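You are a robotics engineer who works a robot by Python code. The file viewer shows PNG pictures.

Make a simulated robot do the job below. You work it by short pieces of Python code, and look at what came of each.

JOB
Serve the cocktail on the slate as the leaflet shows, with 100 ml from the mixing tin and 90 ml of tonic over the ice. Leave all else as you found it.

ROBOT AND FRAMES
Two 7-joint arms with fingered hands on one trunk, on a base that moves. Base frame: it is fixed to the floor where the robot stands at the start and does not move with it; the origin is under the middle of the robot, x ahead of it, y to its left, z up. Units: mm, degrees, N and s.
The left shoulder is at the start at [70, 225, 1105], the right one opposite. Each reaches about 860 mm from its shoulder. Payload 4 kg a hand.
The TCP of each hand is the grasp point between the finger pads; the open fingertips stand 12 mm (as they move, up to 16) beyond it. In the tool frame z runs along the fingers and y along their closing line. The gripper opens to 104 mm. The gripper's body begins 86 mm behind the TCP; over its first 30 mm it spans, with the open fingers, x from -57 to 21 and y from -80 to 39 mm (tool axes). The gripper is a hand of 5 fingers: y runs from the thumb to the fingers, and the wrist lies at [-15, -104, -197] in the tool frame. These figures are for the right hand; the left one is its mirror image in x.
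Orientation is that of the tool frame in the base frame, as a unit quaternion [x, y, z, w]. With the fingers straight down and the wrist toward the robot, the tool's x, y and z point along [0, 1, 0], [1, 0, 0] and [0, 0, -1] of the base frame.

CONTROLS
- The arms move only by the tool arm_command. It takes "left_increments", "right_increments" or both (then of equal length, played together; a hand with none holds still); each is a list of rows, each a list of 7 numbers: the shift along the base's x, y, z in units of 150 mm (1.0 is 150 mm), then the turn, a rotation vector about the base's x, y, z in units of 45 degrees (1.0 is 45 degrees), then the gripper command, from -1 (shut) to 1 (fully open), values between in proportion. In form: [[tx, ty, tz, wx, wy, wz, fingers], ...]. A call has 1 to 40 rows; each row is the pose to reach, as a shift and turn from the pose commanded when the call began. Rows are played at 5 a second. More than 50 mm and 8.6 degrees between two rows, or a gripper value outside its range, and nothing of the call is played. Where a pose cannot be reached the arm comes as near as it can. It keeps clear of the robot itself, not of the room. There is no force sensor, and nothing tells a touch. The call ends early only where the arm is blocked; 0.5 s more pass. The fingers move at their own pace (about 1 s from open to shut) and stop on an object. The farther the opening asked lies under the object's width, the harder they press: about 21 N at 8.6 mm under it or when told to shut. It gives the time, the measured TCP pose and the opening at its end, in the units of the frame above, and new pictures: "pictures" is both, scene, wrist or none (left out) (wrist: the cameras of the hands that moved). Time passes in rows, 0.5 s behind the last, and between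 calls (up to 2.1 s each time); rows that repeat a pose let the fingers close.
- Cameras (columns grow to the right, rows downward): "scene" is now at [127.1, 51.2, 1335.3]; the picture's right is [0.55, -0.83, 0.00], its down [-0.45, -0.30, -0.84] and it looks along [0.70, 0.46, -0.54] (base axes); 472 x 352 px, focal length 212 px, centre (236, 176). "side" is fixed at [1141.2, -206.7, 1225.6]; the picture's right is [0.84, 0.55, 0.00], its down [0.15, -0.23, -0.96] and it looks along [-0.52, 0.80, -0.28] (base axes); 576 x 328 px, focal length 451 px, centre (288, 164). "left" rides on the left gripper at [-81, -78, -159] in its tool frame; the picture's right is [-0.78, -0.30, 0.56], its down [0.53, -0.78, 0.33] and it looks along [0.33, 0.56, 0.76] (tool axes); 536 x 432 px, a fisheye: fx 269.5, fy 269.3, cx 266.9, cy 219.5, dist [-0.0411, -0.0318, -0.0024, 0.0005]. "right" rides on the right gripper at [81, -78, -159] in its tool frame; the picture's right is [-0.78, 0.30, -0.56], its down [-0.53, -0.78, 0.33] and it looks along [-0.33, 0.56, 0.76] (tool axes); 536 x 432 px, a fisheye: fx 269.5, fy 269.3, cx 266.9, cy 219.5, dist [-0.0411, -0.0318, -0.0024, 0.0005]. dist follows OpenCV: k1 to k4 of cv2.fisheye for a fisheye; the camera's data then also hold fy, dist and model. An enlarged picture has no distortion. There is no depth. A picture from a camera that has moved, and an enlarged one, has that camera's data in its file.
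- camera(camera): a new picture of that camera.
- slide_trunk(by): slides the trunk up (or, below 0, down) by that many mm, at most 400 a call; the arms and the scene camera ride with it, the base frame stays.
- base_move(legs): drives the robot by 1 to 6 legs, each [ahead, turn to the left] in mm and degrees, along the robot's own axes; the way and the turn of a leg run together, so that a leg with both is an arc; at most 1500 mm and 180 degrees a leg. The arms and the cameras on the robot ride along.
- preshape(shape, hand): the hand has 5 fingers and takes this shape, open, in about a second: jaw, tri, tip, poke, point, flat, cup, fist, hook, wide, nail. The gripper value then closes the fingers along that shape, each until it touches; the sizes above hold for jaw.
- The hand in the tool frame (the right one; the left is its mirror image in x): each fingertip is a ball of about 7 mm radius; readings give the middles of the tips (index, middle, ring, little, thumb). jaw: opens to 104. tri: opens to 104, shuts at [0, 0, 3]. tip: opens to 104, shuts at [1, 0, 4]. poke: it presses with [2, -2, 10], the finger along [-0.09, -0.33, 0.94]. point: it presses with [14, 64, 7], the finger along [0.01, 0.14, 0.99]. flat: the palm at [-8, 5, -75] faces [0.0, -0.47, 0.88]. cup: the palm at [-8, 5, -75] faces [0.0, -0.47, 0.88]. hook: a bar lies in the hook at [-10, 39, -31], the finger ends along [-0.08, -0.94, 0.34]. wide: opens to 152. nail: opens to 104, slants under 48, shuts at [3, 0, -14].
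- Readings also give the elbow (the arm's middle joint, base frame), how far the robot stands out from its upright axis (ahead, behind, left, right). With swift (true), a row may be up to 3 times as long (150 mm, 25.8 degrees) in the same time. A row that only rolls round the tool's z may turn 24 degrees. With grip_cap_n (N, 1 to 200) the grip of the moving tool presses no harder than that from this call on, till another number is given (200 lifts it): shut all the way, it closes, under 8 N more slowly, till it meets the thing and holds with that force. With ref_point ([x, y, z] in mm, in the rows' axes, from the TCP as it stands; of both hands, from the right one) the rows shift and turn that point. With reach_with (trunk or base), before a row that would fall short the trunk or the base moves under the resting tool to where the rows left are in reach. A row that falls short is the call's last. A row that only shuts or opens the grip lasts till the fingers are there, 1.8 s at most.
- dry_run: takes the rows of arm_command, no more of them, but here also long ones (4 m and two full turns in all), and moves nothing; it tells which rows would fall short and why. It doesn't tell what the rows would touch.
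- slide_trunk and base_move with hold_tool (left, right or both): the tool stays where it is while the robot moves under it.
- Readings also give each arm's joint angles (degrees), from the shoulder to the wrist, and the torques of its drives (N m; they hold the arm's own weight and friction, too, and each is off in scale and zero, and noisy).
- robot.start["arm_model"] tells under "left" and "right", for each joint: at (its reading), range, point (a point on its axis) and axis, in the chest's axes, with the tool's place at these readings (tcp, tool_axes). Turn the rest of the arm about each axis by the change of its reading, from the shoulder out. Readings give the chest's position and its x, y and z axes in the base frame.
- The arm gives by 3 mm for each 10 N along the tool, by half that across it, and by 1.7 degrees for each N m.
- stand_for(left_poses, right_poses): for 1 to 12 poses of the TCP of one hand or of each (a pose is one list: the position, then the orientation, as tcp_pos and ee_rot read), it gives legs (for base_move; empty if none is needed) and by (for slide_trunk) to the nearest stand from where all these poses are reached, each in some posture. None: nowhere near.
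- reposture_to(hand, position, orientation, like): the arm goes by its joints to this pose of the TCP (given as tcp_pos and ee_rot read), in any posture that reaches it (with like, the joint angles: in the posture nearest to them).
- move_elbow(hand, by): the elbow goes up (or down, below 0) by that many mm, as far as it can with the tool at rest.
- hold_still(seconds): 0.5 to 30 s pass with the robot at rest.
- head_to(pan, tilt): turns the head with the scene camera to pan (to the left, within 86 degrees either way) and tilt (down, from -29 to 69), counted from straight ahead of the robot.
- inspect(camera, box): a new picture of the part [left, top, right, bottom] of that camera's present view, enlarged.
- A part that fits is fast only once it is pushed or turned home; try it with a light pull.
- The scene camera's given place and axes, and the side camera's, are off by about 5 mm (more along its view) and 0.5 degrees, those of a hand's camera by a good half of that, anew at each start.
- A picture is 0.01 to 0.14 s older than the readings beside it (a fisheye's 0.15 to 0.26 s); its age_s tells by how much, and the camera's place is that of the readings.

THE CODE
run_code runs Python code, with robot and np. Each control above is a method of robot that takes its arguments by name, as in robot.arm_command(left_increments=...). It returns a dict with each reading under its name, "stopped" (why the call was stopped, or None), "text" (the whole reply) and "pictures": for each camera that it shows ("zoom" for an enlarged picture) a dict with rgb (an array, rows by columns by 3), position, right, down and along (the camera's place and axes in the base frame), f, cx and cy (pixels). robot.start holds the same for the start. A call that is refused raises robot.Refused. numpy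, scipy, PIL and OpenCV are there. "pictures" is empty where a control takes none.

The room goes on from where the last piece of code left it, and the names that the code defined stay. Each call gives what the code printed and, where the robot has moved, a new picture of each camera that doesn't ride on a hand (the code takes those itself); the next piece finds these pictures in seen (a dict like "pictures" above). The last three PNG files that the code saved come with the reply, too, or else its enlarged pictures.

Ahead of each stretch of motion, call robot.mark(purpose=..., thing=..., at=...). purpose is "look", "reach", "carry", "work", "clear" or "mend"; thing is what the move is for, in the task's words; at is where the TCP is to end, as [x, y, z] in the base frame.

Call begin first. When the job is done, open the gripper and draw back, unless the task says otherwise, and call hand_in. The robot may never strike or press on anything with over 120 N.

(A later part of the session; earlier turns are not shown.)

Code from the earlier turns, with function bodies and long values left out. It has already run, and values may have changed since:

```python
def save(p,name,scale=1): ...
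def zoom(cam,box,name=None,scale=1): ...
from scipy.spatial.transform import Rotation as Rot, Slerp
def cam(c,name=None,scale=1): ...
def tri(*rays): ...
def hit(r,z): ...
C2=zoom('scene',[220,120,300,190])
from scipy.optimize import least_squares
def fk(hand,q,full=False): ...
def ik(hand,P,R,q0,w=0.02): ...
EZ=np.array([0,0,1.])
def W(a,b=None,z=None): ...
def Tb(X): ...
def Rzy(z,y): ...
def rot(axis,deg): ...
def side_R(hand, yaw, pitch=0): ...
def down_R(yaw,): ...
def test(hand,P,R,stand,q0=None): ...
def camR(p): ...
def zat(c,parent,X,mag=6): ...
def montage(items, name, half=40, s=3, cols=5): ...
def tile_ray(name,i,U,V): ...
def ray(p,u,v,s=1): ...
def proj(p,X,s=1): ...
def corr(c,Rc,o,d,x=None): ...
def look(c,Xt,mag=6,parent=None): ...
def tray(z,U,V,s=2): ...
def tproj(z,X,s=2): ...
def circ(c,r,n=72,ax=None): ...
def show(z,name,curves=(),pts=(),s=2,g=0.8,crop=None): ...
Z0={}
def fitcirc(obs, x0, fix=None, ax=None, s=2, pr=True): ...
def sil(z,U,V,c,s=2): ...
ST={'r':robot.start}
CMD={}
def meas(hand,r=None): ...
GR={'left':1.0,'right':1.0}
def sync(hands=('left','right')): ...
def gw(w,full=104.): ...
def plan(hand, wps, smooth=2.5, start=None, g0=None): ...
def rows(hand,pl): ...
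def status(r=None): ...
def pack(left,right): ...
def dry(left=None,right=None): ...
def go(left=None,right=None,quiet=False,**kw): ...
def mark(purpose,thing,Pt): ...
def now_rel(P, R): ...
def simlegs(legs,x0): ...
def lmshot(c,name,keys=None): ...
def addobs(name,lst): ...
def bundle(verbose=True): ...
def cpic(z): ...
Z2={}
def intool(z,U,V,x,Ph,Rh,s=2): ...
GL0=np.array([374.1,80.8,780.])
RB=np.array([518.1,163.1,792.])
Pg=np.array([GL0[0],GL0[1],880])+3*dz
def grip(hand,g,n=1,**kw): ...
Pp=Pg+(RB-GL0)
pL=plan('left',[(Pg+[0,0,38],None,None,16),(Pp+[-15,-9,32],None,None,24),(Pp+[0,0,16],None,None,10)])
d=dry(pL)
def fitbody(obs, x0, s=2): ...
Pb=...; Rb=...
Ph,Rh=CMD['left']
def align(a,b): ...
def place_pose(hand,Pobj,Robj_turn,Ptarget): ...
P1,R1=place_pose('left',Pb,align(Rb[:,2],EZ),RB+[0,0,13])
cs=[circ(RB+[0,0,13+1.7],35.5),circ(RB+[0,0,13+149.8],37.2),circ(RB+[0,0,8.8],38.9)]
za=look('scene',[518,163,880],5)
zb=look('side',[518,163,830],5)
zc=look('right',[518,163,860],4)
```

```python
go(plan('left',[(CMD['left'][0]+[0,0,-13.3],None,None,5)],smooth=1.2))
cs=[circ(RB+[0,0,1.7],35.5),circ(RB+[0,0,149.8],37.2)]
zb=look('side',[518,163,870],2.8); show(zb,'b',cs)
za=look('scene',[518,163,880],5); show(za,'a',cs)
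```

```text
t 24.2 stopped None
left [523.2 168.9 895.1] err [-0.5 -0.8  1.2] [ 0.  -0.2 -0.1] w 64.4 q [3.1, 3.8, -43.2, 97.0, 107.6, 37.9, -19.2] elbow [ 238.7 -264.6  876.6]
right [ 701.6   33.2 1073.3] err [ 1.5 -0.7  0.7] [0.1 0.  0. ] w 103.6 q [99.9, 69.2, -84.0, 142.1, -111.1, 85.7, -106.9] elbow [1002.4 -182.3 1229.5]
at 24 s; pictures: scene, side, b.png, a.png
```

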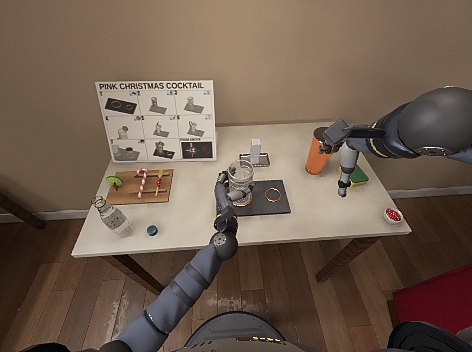

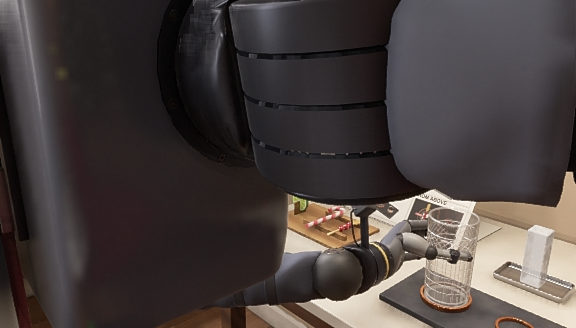

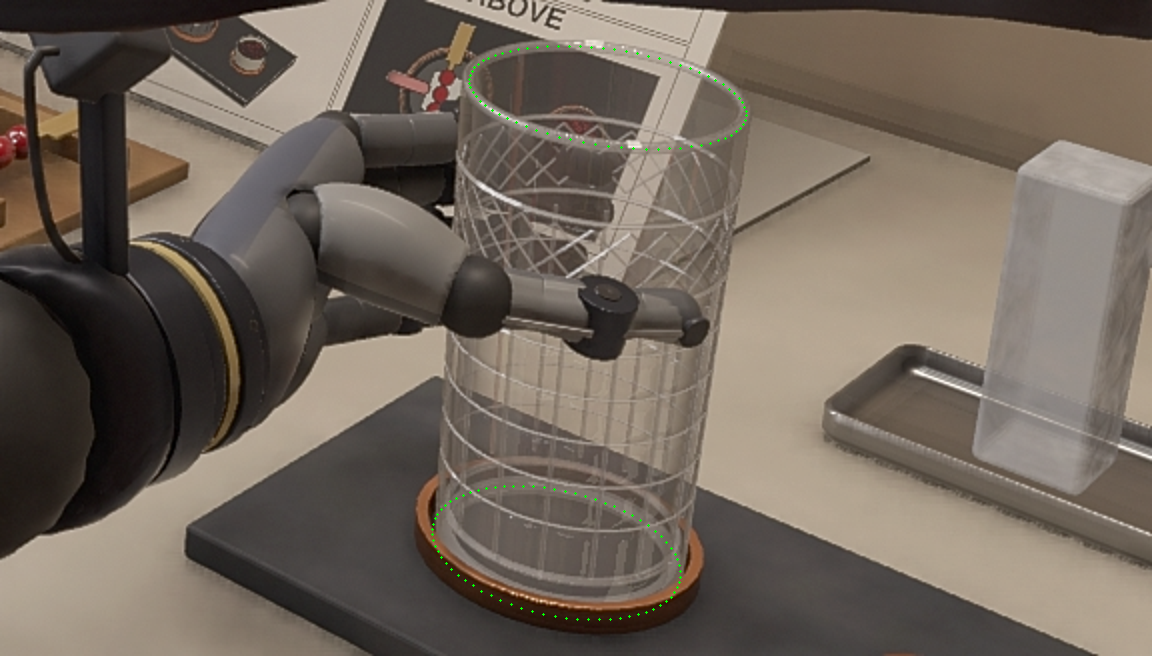

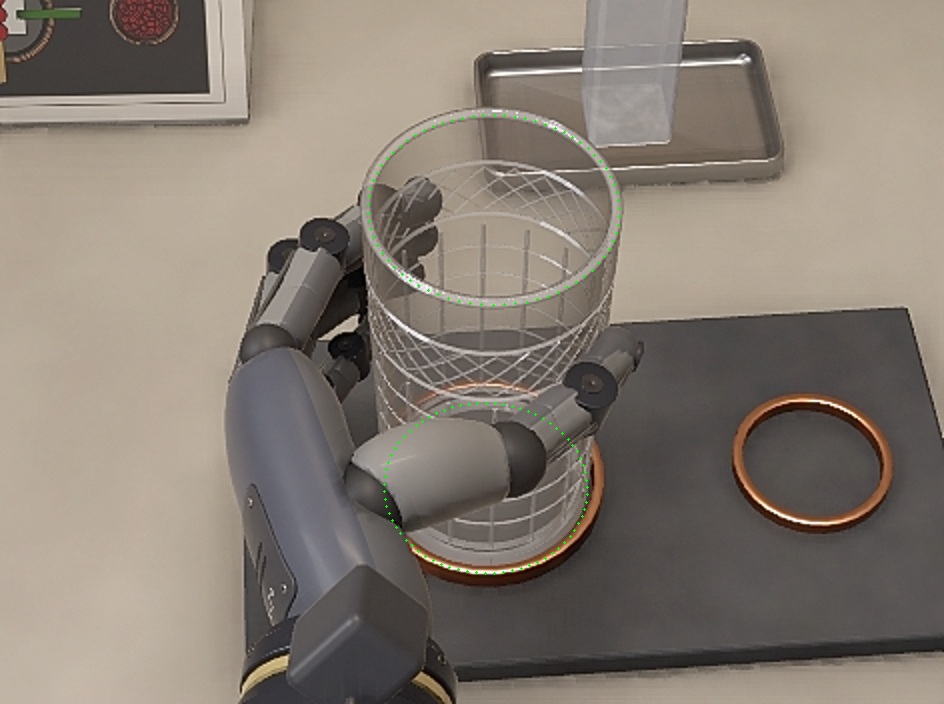

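```python
Pw=np.array([380,25,905.])
mark('clear','glass',Pw)
P,R=CMD['left']; dz=R[:,2].copy(); dz[2]=0; dz/=np.linalg.norm(dz)
pL=[(P,R,1.0)]+plan('left',[(P-70*dz+[0,0,4],None,1,22),(Pw,side_R('left',-45),1,34)],g0=1.0)
go(pL)
mark('reach','ice',[588,344,885])
r=robot.preshape(shape='tip',hand='right'); ST['r']=r; print(r['right_fingertips'],r['right_gripper_width'])
cs=[circ(RB+[0,0,149.8],37.2)]
za=look('scene',[518,163,880],5); show(za,'a',cs)
cam('right','b.png',2)
z=look('right',[588,344,860],5); show(z,'c'); Zice=z
```

```text
t 31.7 stopped None
left [379.9  23.4 905.3] err [-0.1 -1.6  0.3] [ 0.1  0.1 -0.1] w 98.4 q [-22.6, 31.7, -39.8, 122.9, 91.8, 41.5, 7.2] elbow [  80.9 -391.6  937.1]
right [ 701.5   32.9 1073.4] err [ 1.4 -1.1  0.8] [0.1 0.  0. ] w 103.6 q [99.9, 69.2, -83.9, 142.0, -111.1, 85.7, -106.9] elbow [1002.4 -182.3 1229.5]
[[-0.1, 57.5, 2.0], [-9.0, -4.2, -41.4], [-25.7, -6.2, -51.9], [-36.1, -8.8, -56.4], [-0.2, -58.6, 1.9]] 97.6
at 34 s; pictures: scene, side, a.png, b.png, c.png
```

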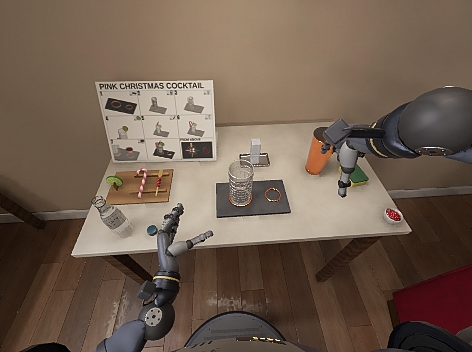

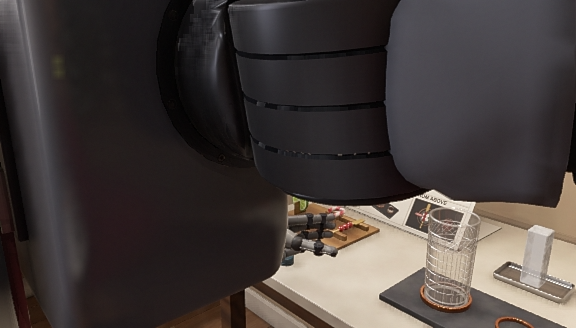

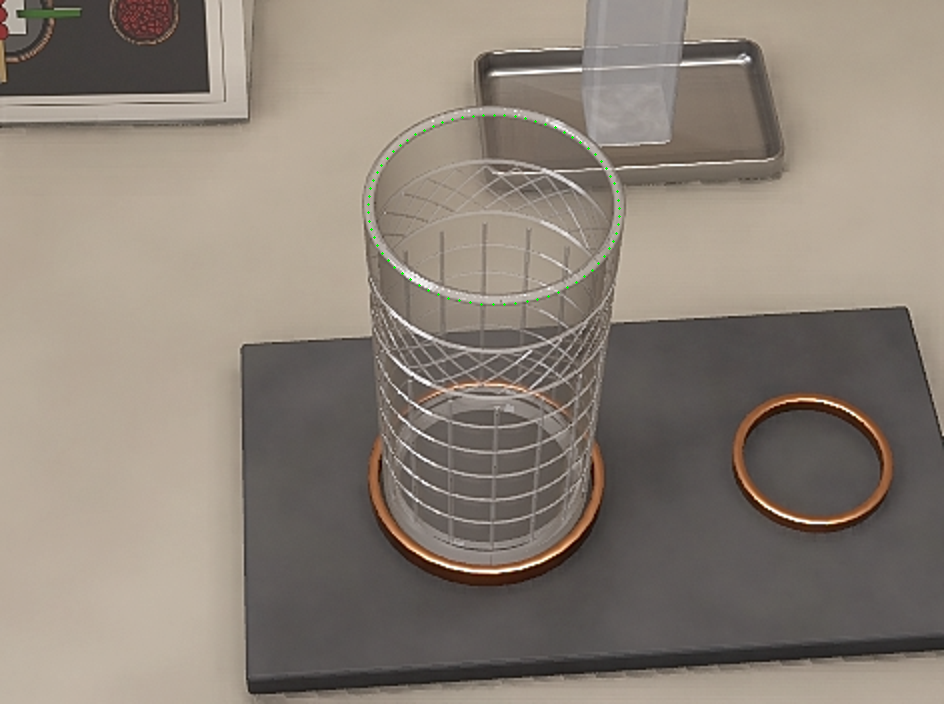

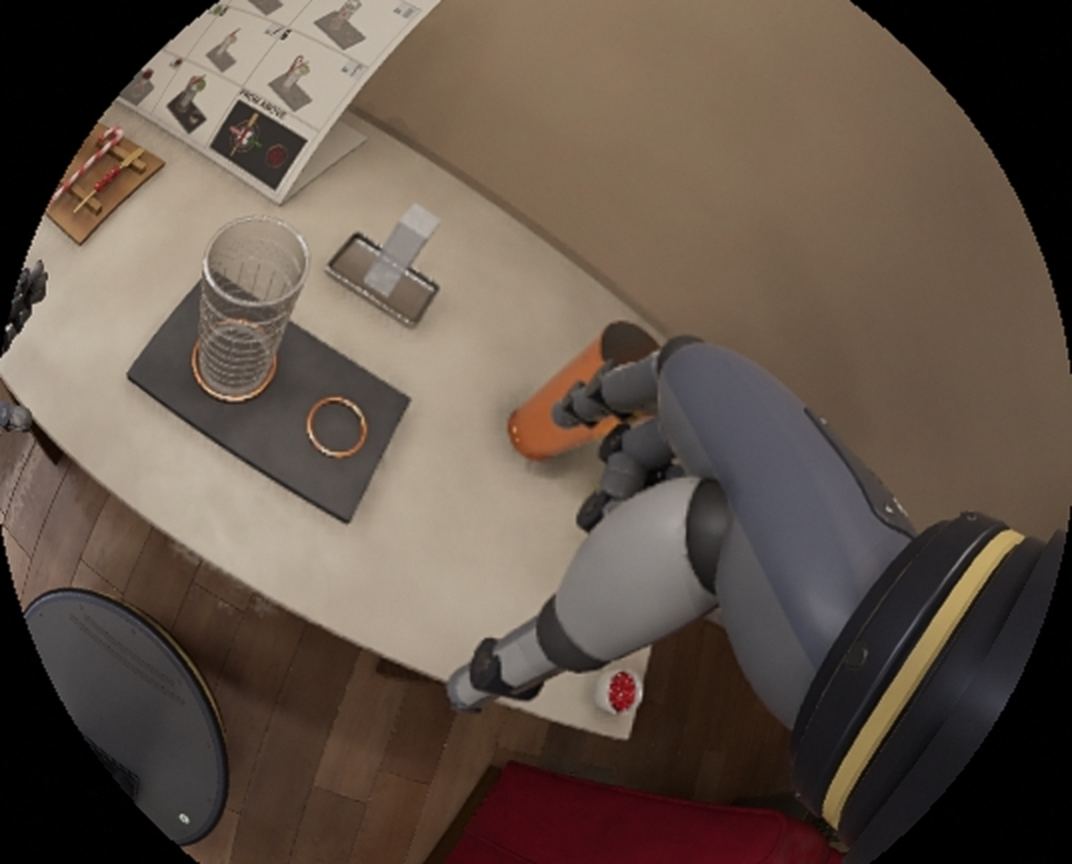

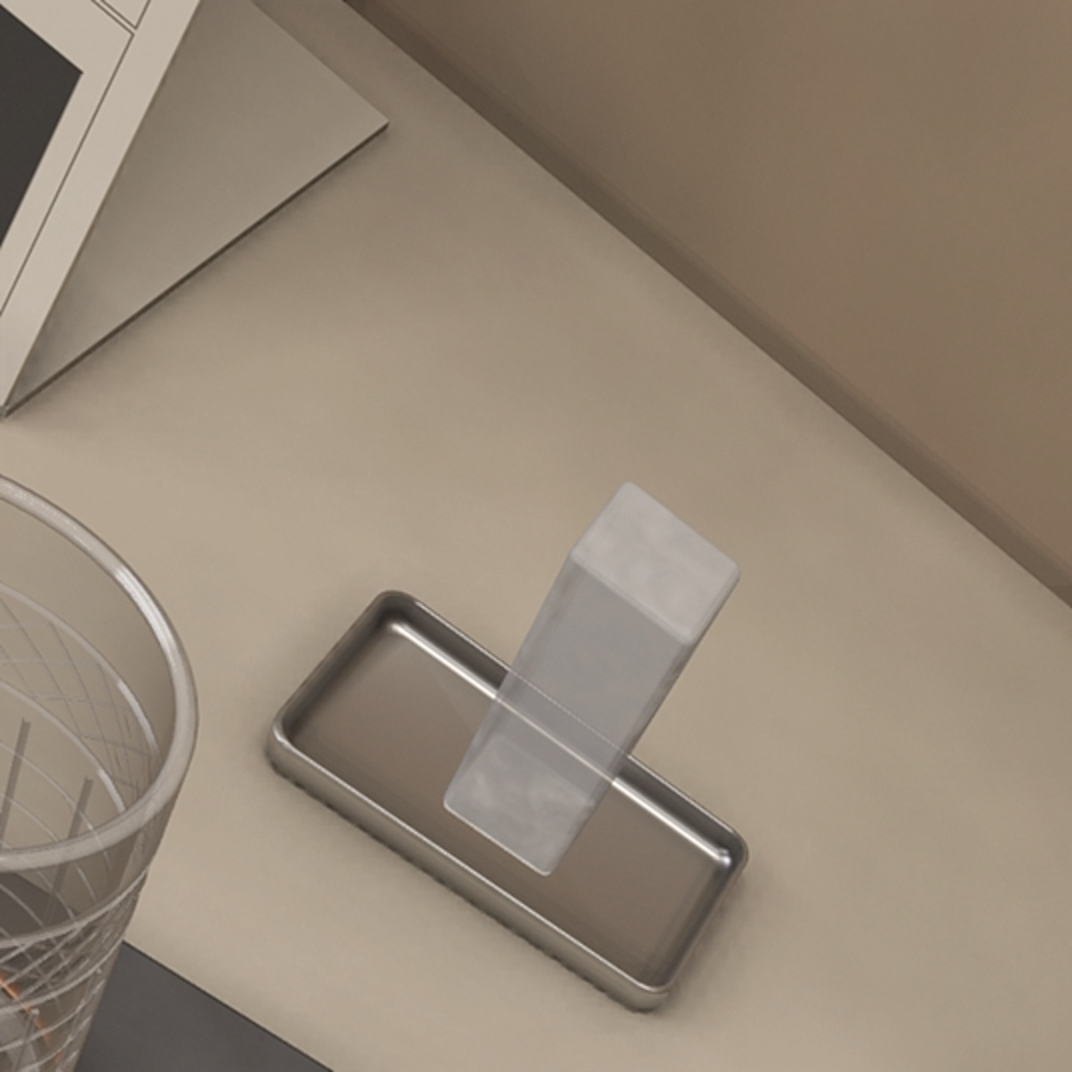

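```python
Zice['shot']='m2right'
ic=[tri(tray(Z0['ice','side'],*a),tray(C2,*b),tray(Zice,*c))[0] for a,b,c in [((817,146),(320,119),(567,556)),((870,102),(281,102),(629,480)),((1004,142),(323,89),(742,570)),((955,184),(362,105),(689,643))]]
print(np.array(ic),np.mean(ic,0),[round(np.linalg.norm(ic[i]-ic[i-1]),1) for i in range(4)])
print('ice bottom',tri(tray(Z0['ice','side'],760,497),tray(Zice,443,805)),tri(tray(Z0['ice','side'],893,548),tray(Zice,548,877)))
zt1=look('right',[830,290,865],4); zt1['shot']='m2right'; show(zt1,'a')
show(Z2['tin','scene'],'b'); 
zbw=look('right',[1015,55,800],6); zbw['shot']='m2right'; show(zbw,'c')
```

```text
[[573.4 328.1 887. ]
 [573.5 361.1 888.2]
 [605.8 360.7 888.2]
 [605.8 328.3 887.6]] [589.6 344.6 887.8] [np.float64(32.4), np.float64(33.0), np.float64(32.3), np.float64(32.4)]
ice bottom (array([573.5, 329.3, 784.9]), [0.2, 0.2]) (array([606.1, 330.1, 784.3]), [0.0, 0.0])
at 37 s; pictures: a.png, b.png, c.png
```

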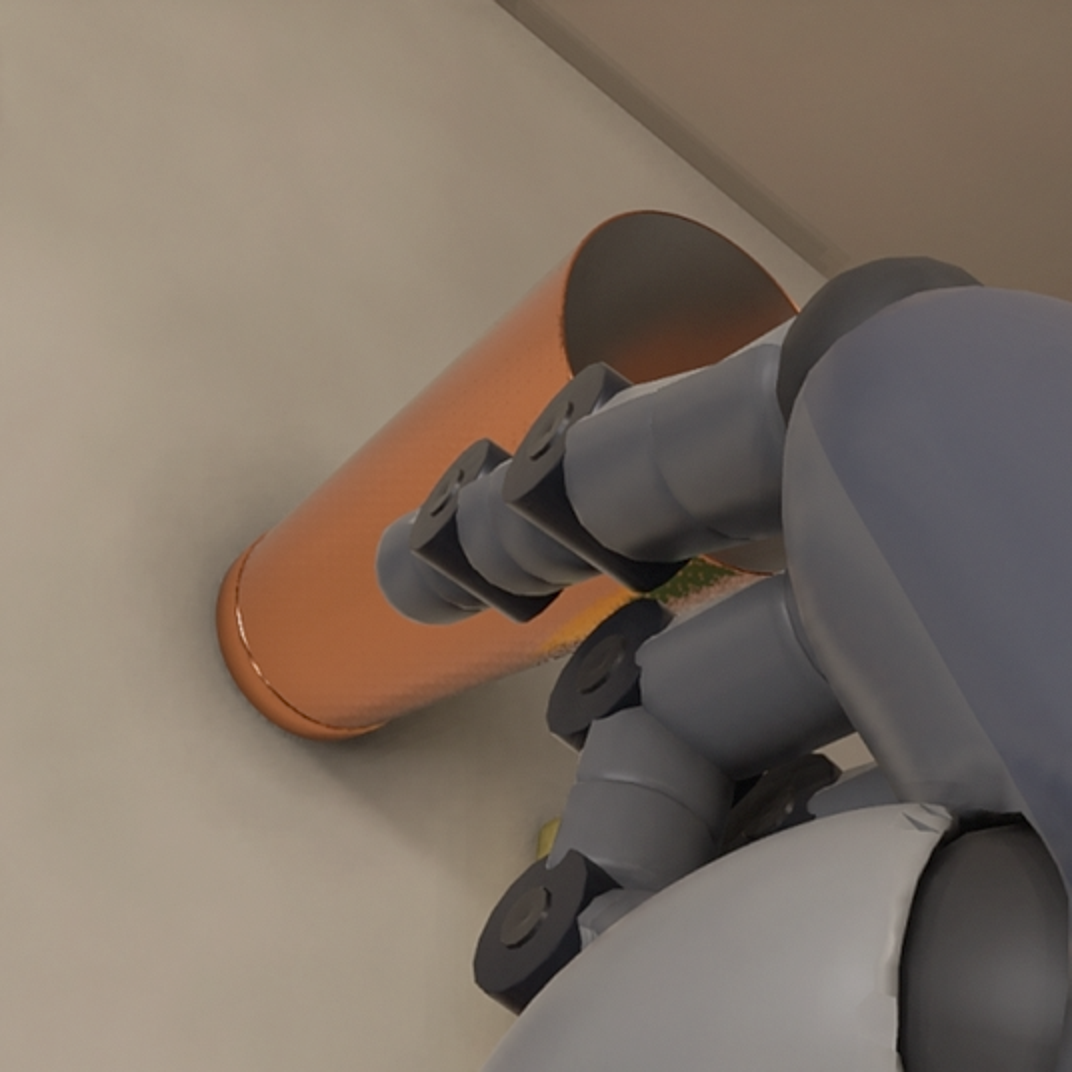

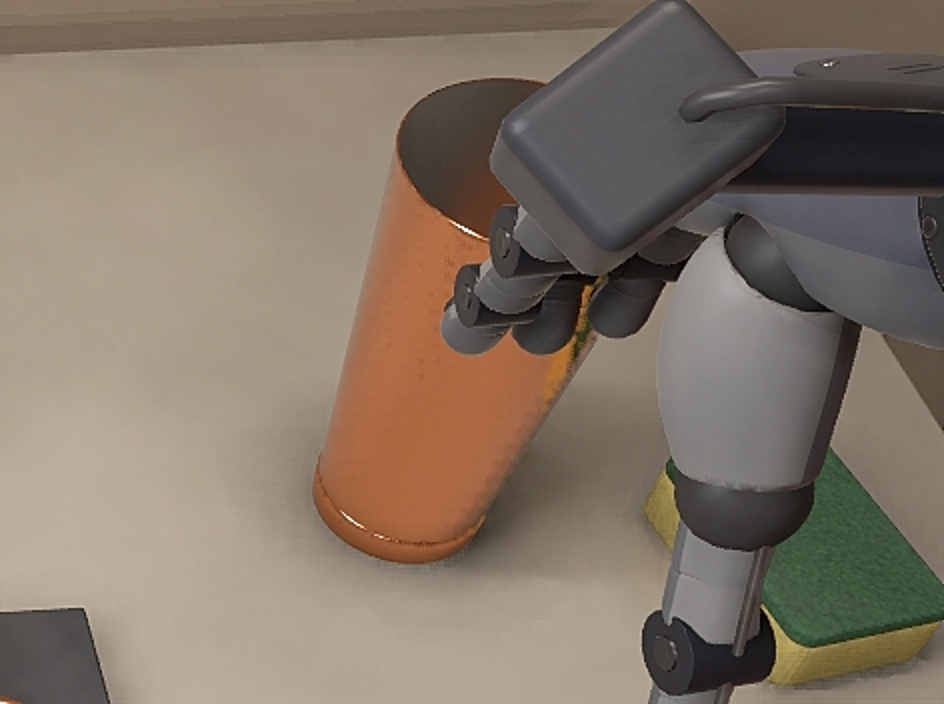

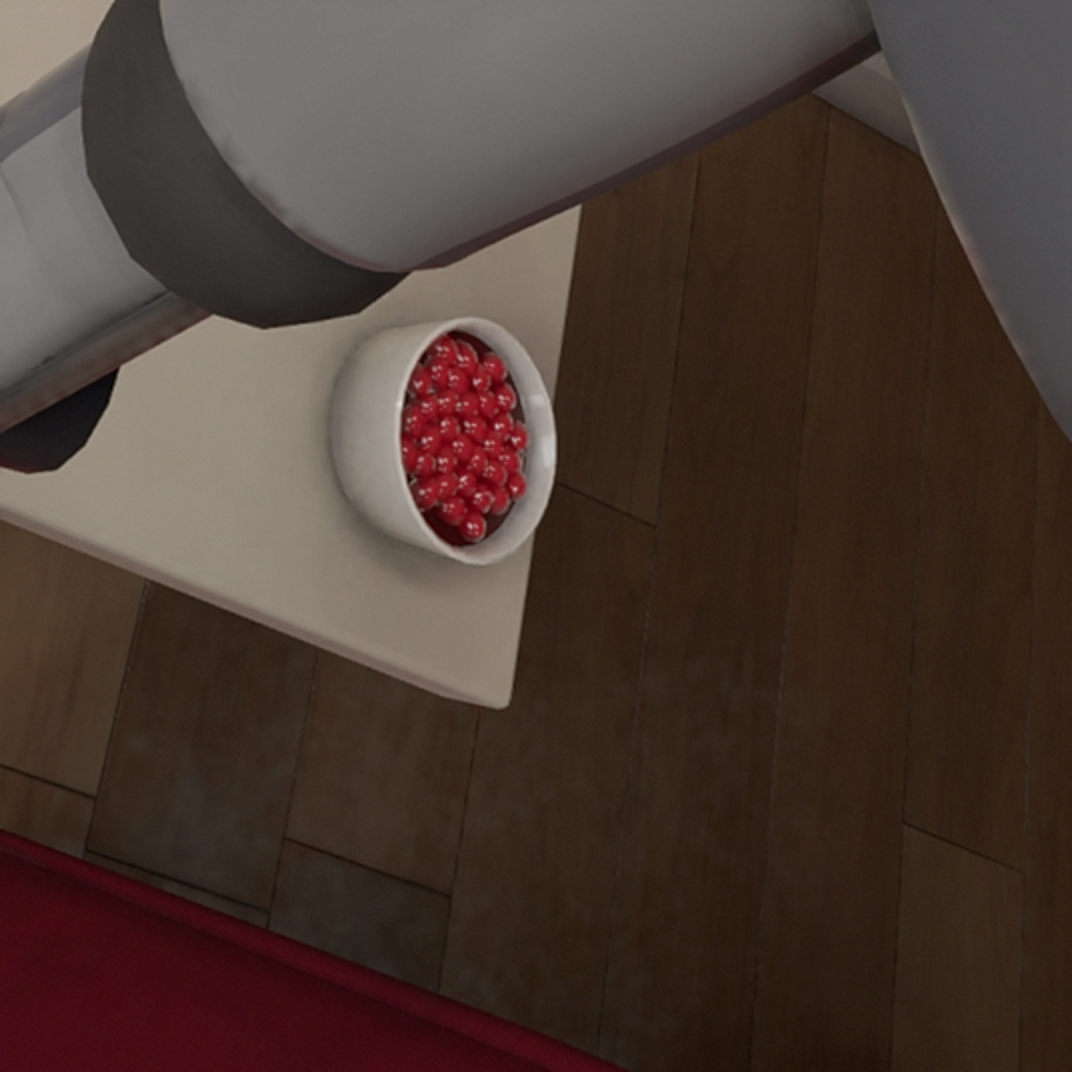

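```python
ICE=np.array([589.6,344.7,888.])
Pi=ICE+[0,0,-5]
CMD['right']=(CMD['right'][0]+[1.0,-0.6,0.5],CMD['right'][1])
GR['right']=1.0
mark('reach','ice',Pi)
pR=plan('right',[(Pi+[8,-20,95],down_R(0),gw(62),42),(Pi+[0,0,45],None,None,28),(Pi,None,None,16)])
d=dry(right=pR)
if 'short' not in d['text']: go(right=pR)
print(ST['r']['right_fingertips'])
show(look('right',Pi,4),'a'); show(look('side',Pi,5),'b'); show(look('left',Pi,6),'c')
```

```text
every row is in reach
right fingertips at the last pose, as now bent (base frame): [[1132.0, 708.0, 882.0], [1124.0, 645.0, 931.0], [1139.0, 638.0, 939.0], [1149.0, 634.0, 946.0], [1101.0, 594.0, 882.0]]
t 40.1 stopped None
left [379.2  24.8 905.7] err [-0.8 -0.2  0.7] [ 0.1  0.1 -0.1] w 98.4 q [-22.4, 31.7, -39.9, 122.4, 91.4, 41.5, 7.9] elbow [  81.3 -393.2  936.6]
right [587.5 344.8 883.8] err [-2.1  0.1  0.8] [ 0.3  0.  -0. ] w 62.9 q [78.3, 19.3, -93.0, 61.8, -126.9, 53.4, -124.8] elbow [ 793.8   -2.1 1142.7]
[[-0.3, 38.2, 3.9], [-8.9, -3.4, -47.2], [-24.8, -7.2, -56.3], [-36.0, -8.4, -61.8], [0.0, -39.0, 2.0]]
at 40 s; pictures: scene, side, a.png, b.png, c.png
```

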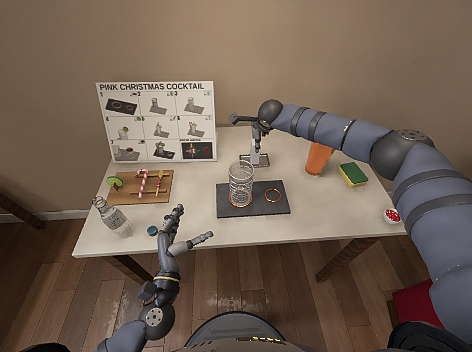

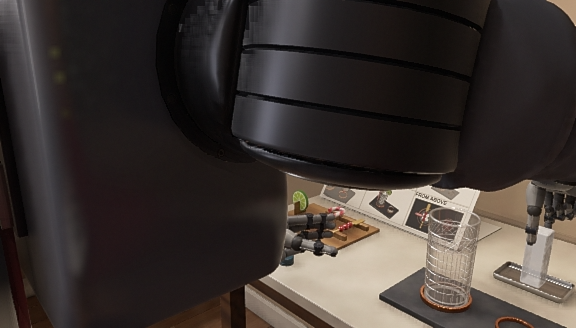

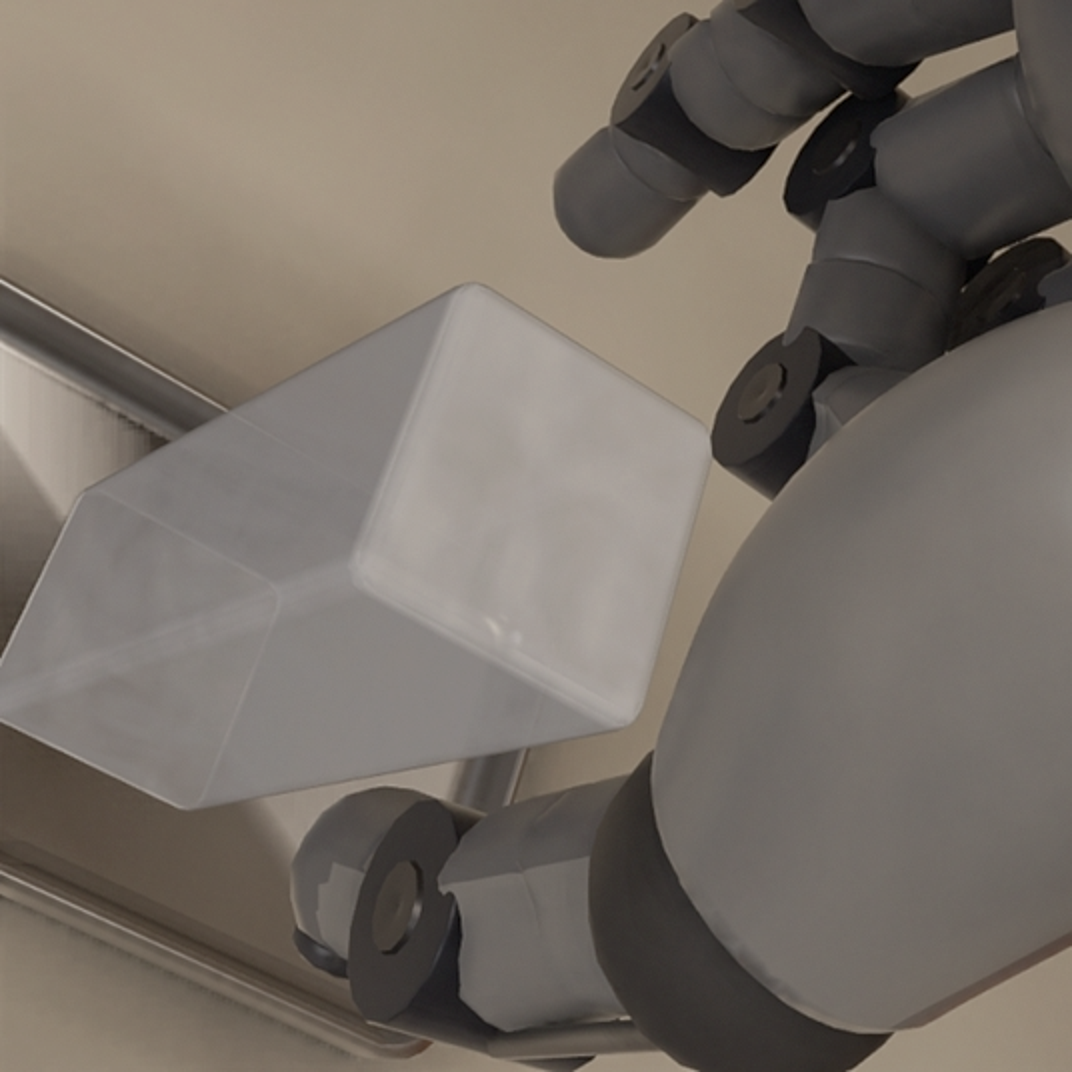

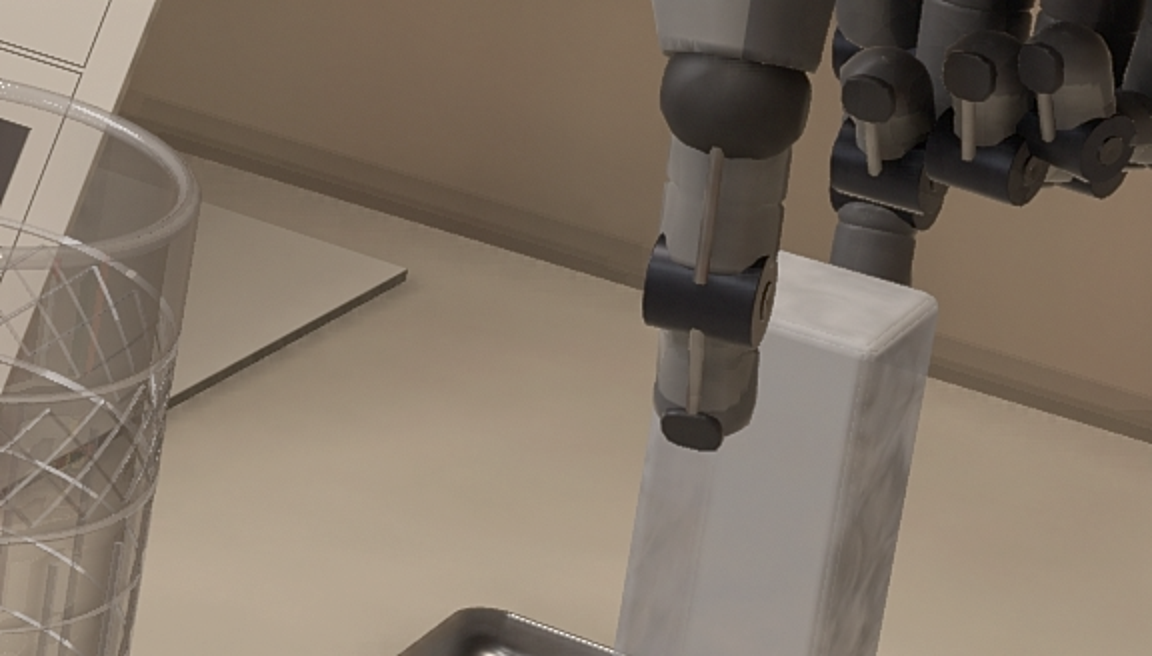

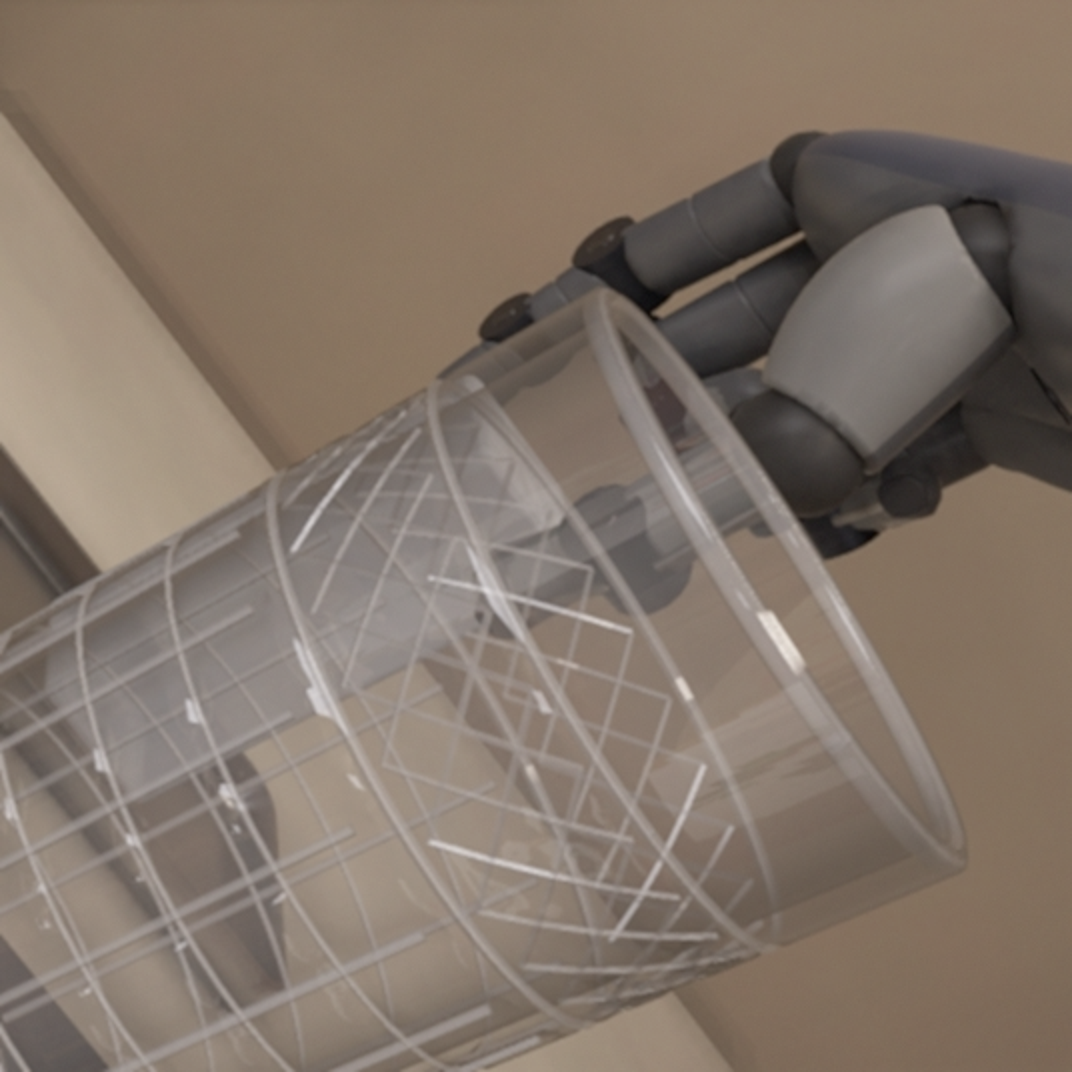

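```python
def tips(hand):
    P,R=meas(hand); return P+np.array(ST['r'][hand+'_fingertips'])@R.T
def ball(z,c,r=7.5):
    d=c-Tb(cpic(z)['position']); d/=np.linalg.norm(d); return circ(c,r,24,Rzy(d,[0.3,0.2,1]))
def seg(a,b,n=20): return np.linspace(np.array(a,float),np.array(b,float),n)
def box(c,w,h,R=np.eye(3)):
    k=[np.array(c)+R@np.array([x*w/2,y*w/2,0]) for x,y in((-1,-1),(-1,1),(1,1),(1,-1))]
    return [seg(k[i],k[i-1],8) for i in range(4)]+[seg(k[i]-R[:,2]*h,k[i-1]-R[:,2]*h,8) for i in range(4)]
tp=tips('right')
for c,m,n in(('right',4,'a'),('side',5,'b'),('scene',6,'c')):
    z=look(c,Pi,m); show(z,n,[ball(z,tp[0]),ball(z,tp[4])]+box(ICE,33,105))
```

```text
at 40 s; pictures: a.png, b.png, c.png
```

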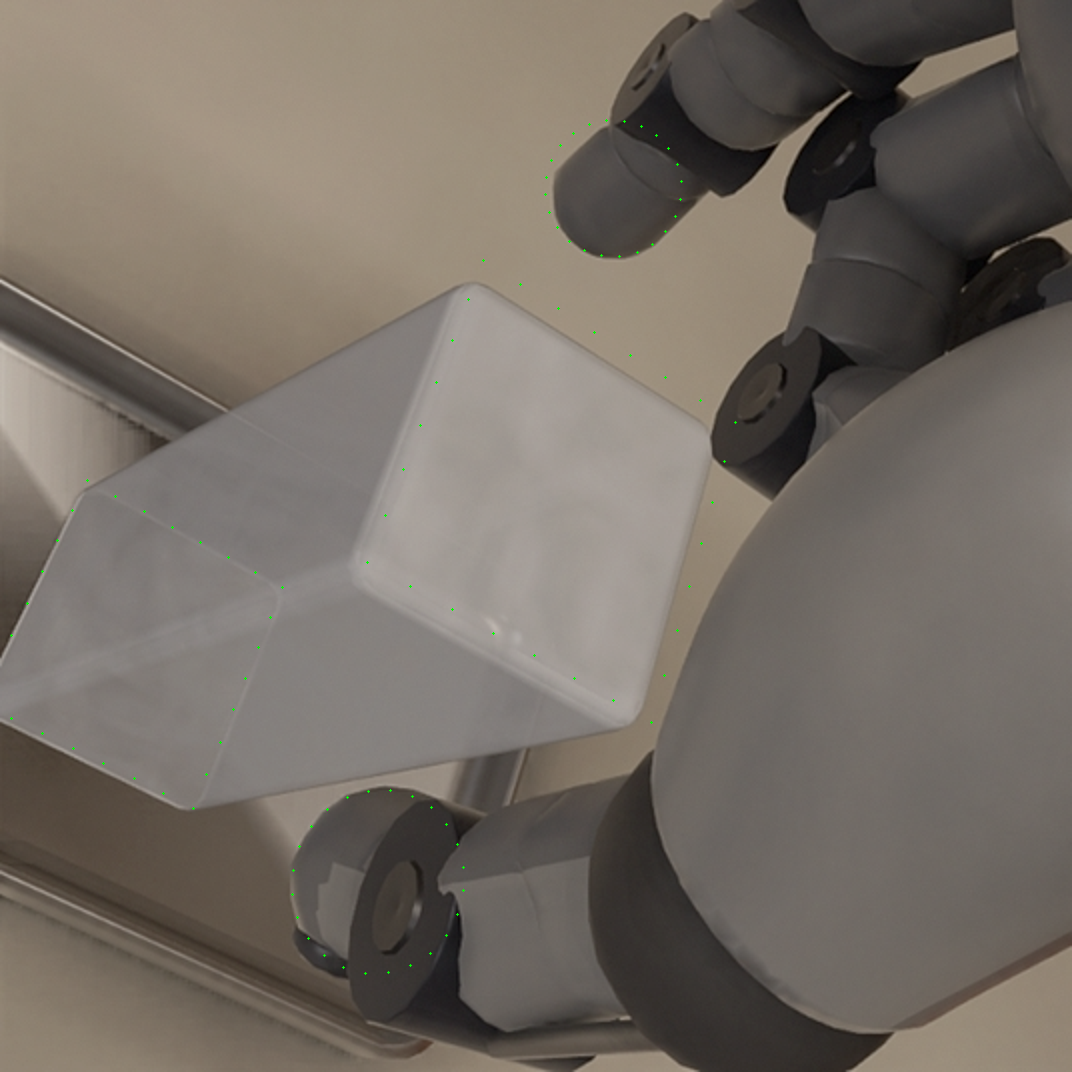

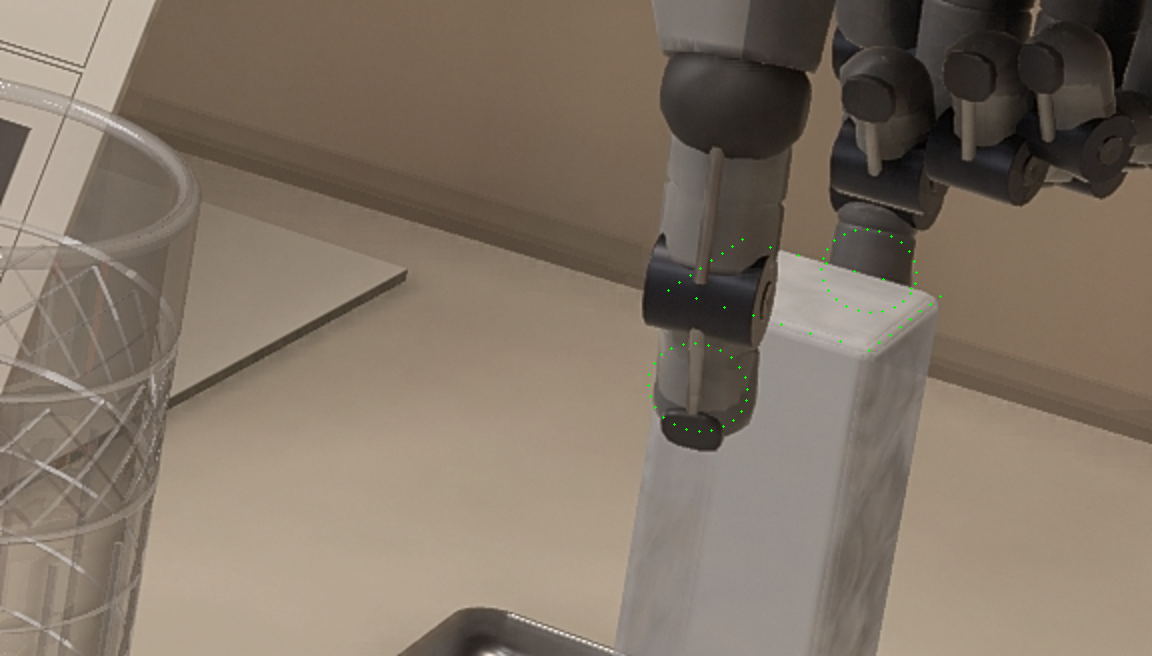

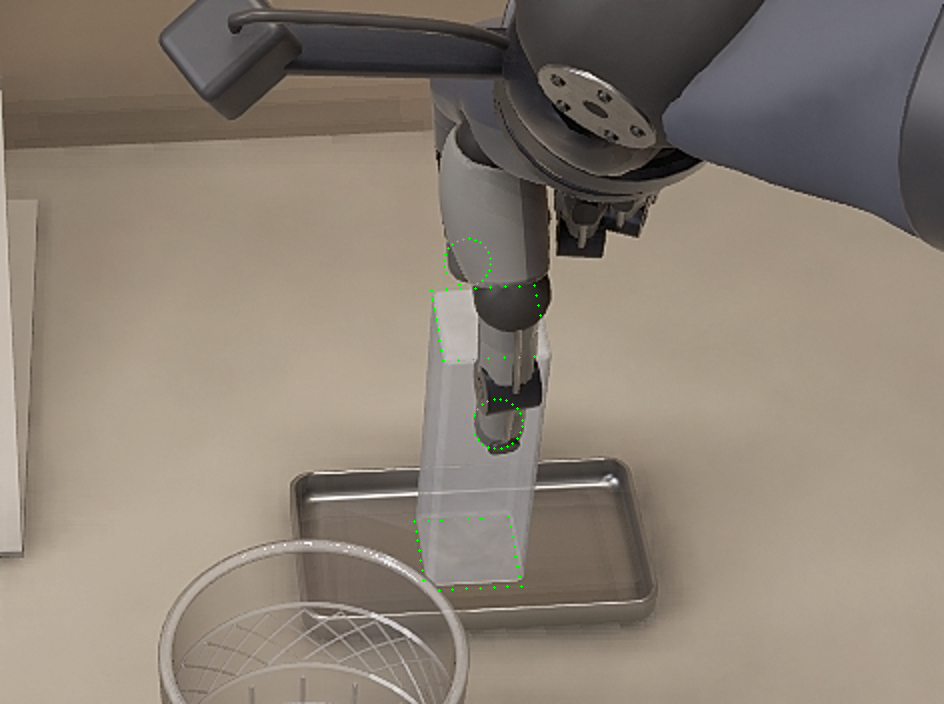

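```python
grip('right',gw(22),quiet=True); print(ST['r']['right_gripper_width'],ST['r']['right_fingertips'])
w=ST['r']['right_gripper_width']
GC=np.array([518.2,163.5,943.6])   # rim top centre
if 26<w<36:
    Ph=np.array([GC[0],GC[1],GC[2]+100+12])
    mark('carry','ice',[GC[0],GC[1],940])
    pR=plan('right',[(Pi+[0,0,40],None,None,18),(Pi+[-15,-40,165],None,None,34),(Ph+[6,16,14],None,None,30),(Ph,None,None,12)],smooth=3)
    d=dry(right=pR)
    if 'short' not in d['text']: go(right=pR)
    print(ST['r']['right_fingertips'])
    P,R=CMD['right']; cs=box(P+[0,0,5],33,105)+[circ(GC-[0,0,1.8],37.2)]
    for c,m,n in(('left',3,'a'),('side',4,'b'),('scene',4,'c')):
        z=look(c,GC+[0,0,45],m); show(z,n,cs)
```

```text
26.6 [[0.2, 18.6, 4.0], [-8.6, -3.7, -53.3], [-25.0, -6.5, -60.6], [-36.5, -8.1, -65.8], [0.0, -24.3, 2.9]]
every row is in reach
right fingertips at the last pose, as now bent (base frame): [[1004.0, 514.0, 1052.0], [1007.0, 490.0, 1109.0], [1022.0, 483.0, 1117.0], [1032.0, 479.0, 1122.0], [993.0, 473.0, 1053.0]]
t 45.3 stopped None
left [379.2  24.8 905.7] err [-0.8 -0.2  0.7] [ 0.1  0.1 -0.1] w 98.4 q [-22.4, 31.7, -39.9, 122.4, 91.4, 41.5, 7.9] elbow [  81.3 -393.2  936.6]
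right [ 516.1  162.1 1056. ] err [-2.1 -1.4  0.4] [ 0.3  0.  -0. ] w 25.2 q [95.3, 27.2, -88.2, 109.4, -120.9, 86.5, -98.3] elbow [ 836.2  -12.1 1237.4]
[[0.2, 18.6, 4.0], [-8.3, -1.6, -57.6], [-24.6, -4.4, -66.2], [-37.5, -6.5, -70.2], [0.0, -24.3, 2.9]]
at 45 s; pictures: scene, side, a.png, b.png, c.png
```

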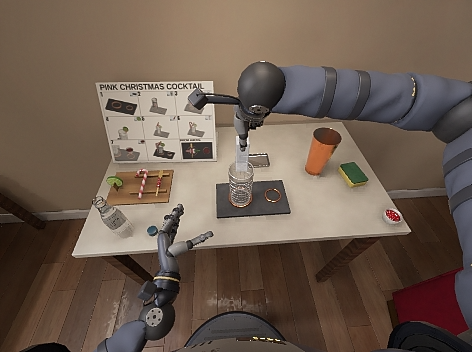

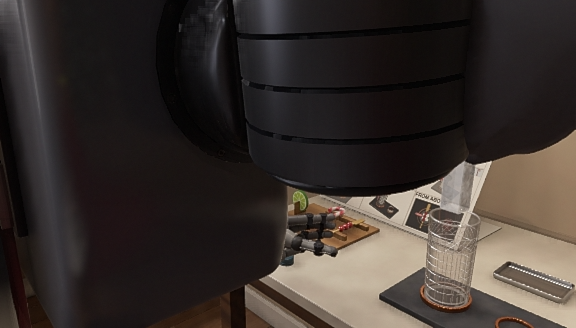

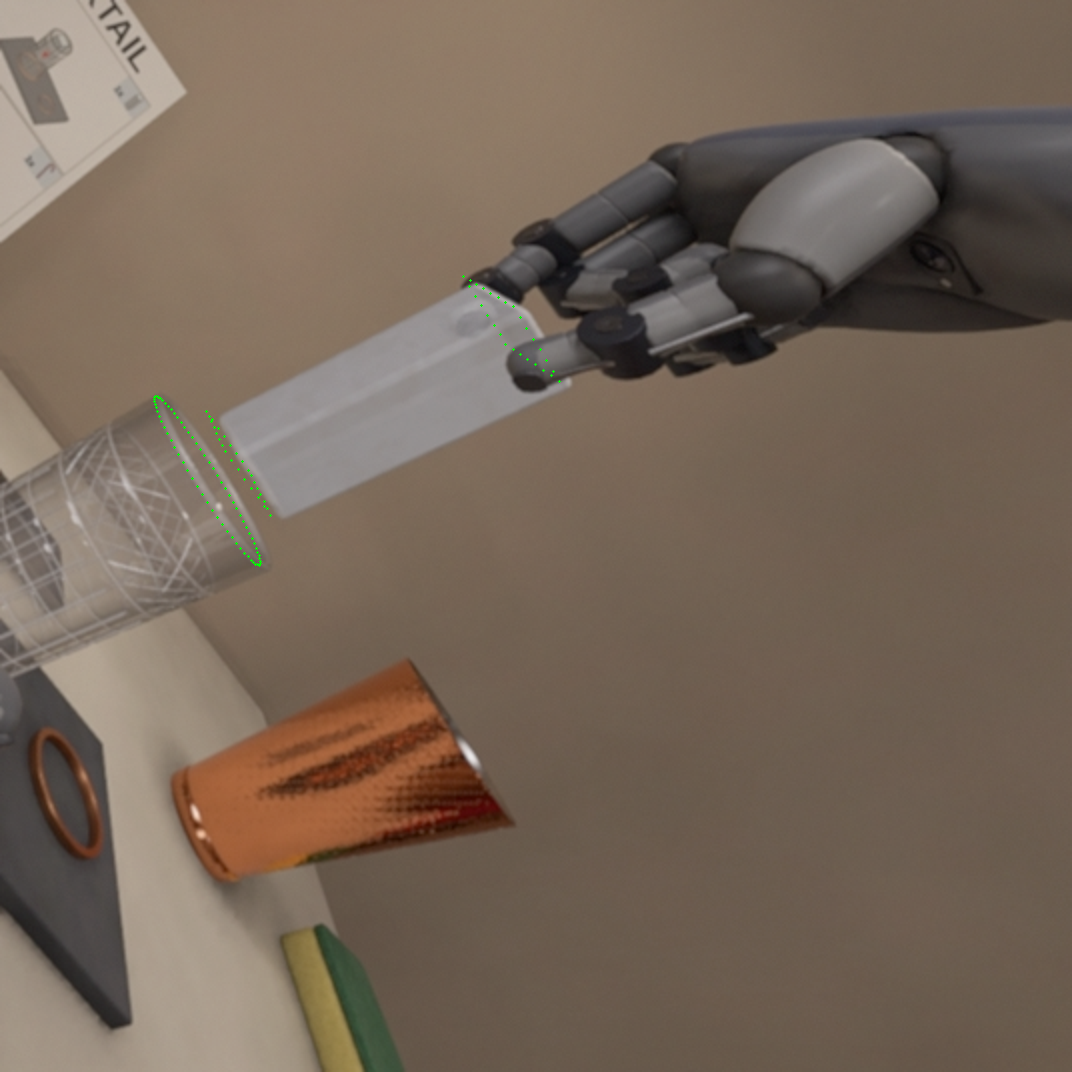

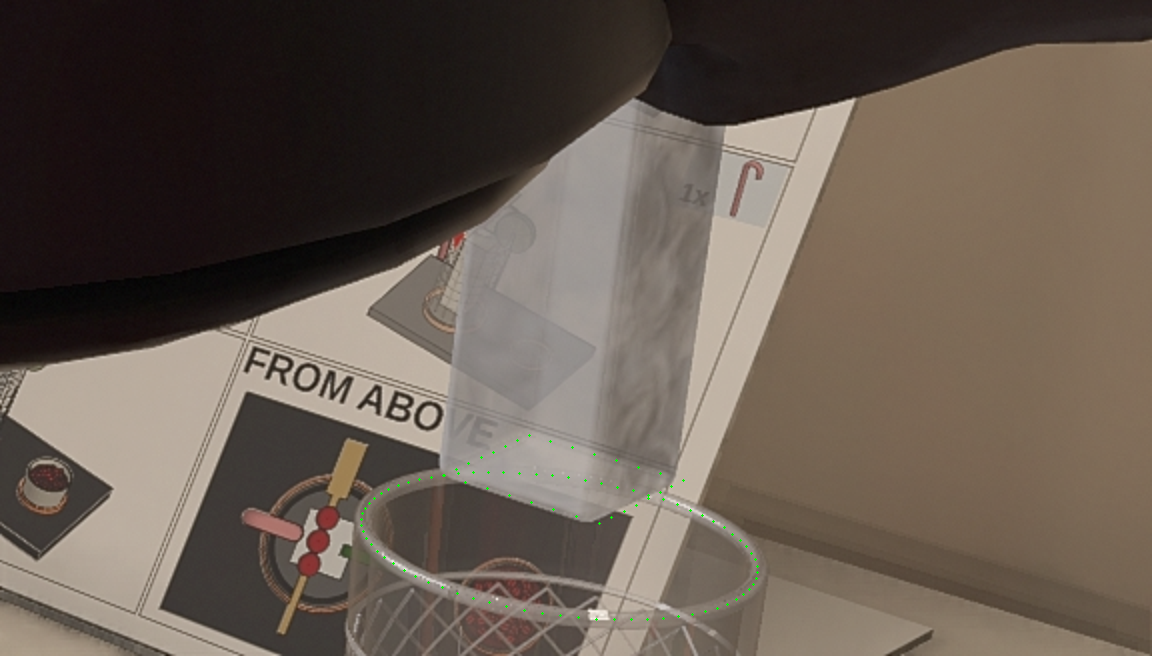

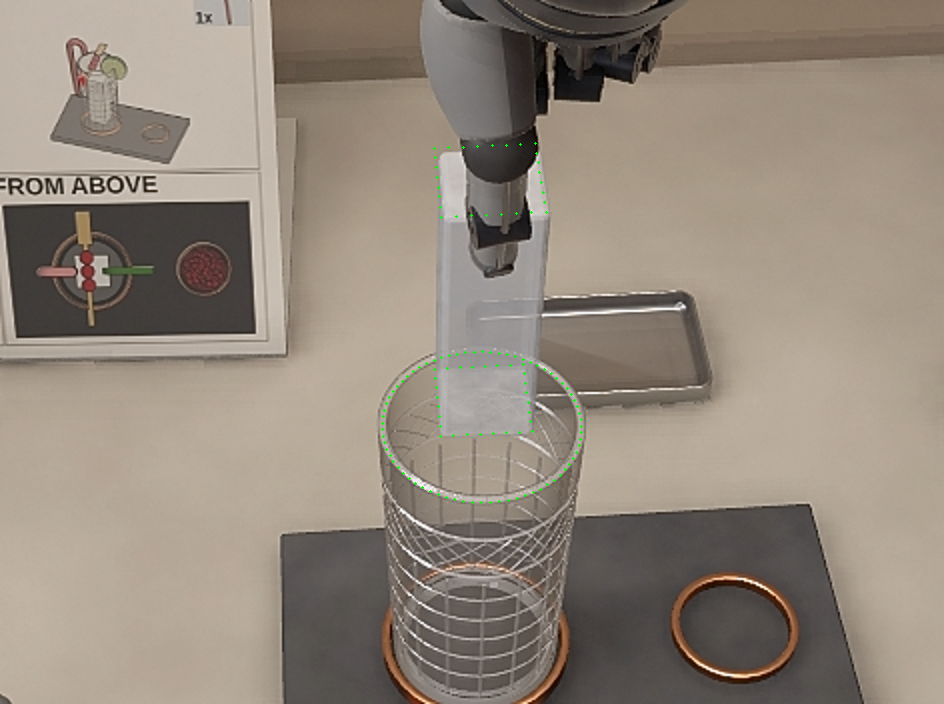

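```python
P,R=CMD['right']
za=look('left',P+[0,0,15],6); zb=look('right',P+[0,0,15],3.5); show(za,'a'); show(zb,'b')
```

```text
at 45 s; pictures: a.png, b.png
```

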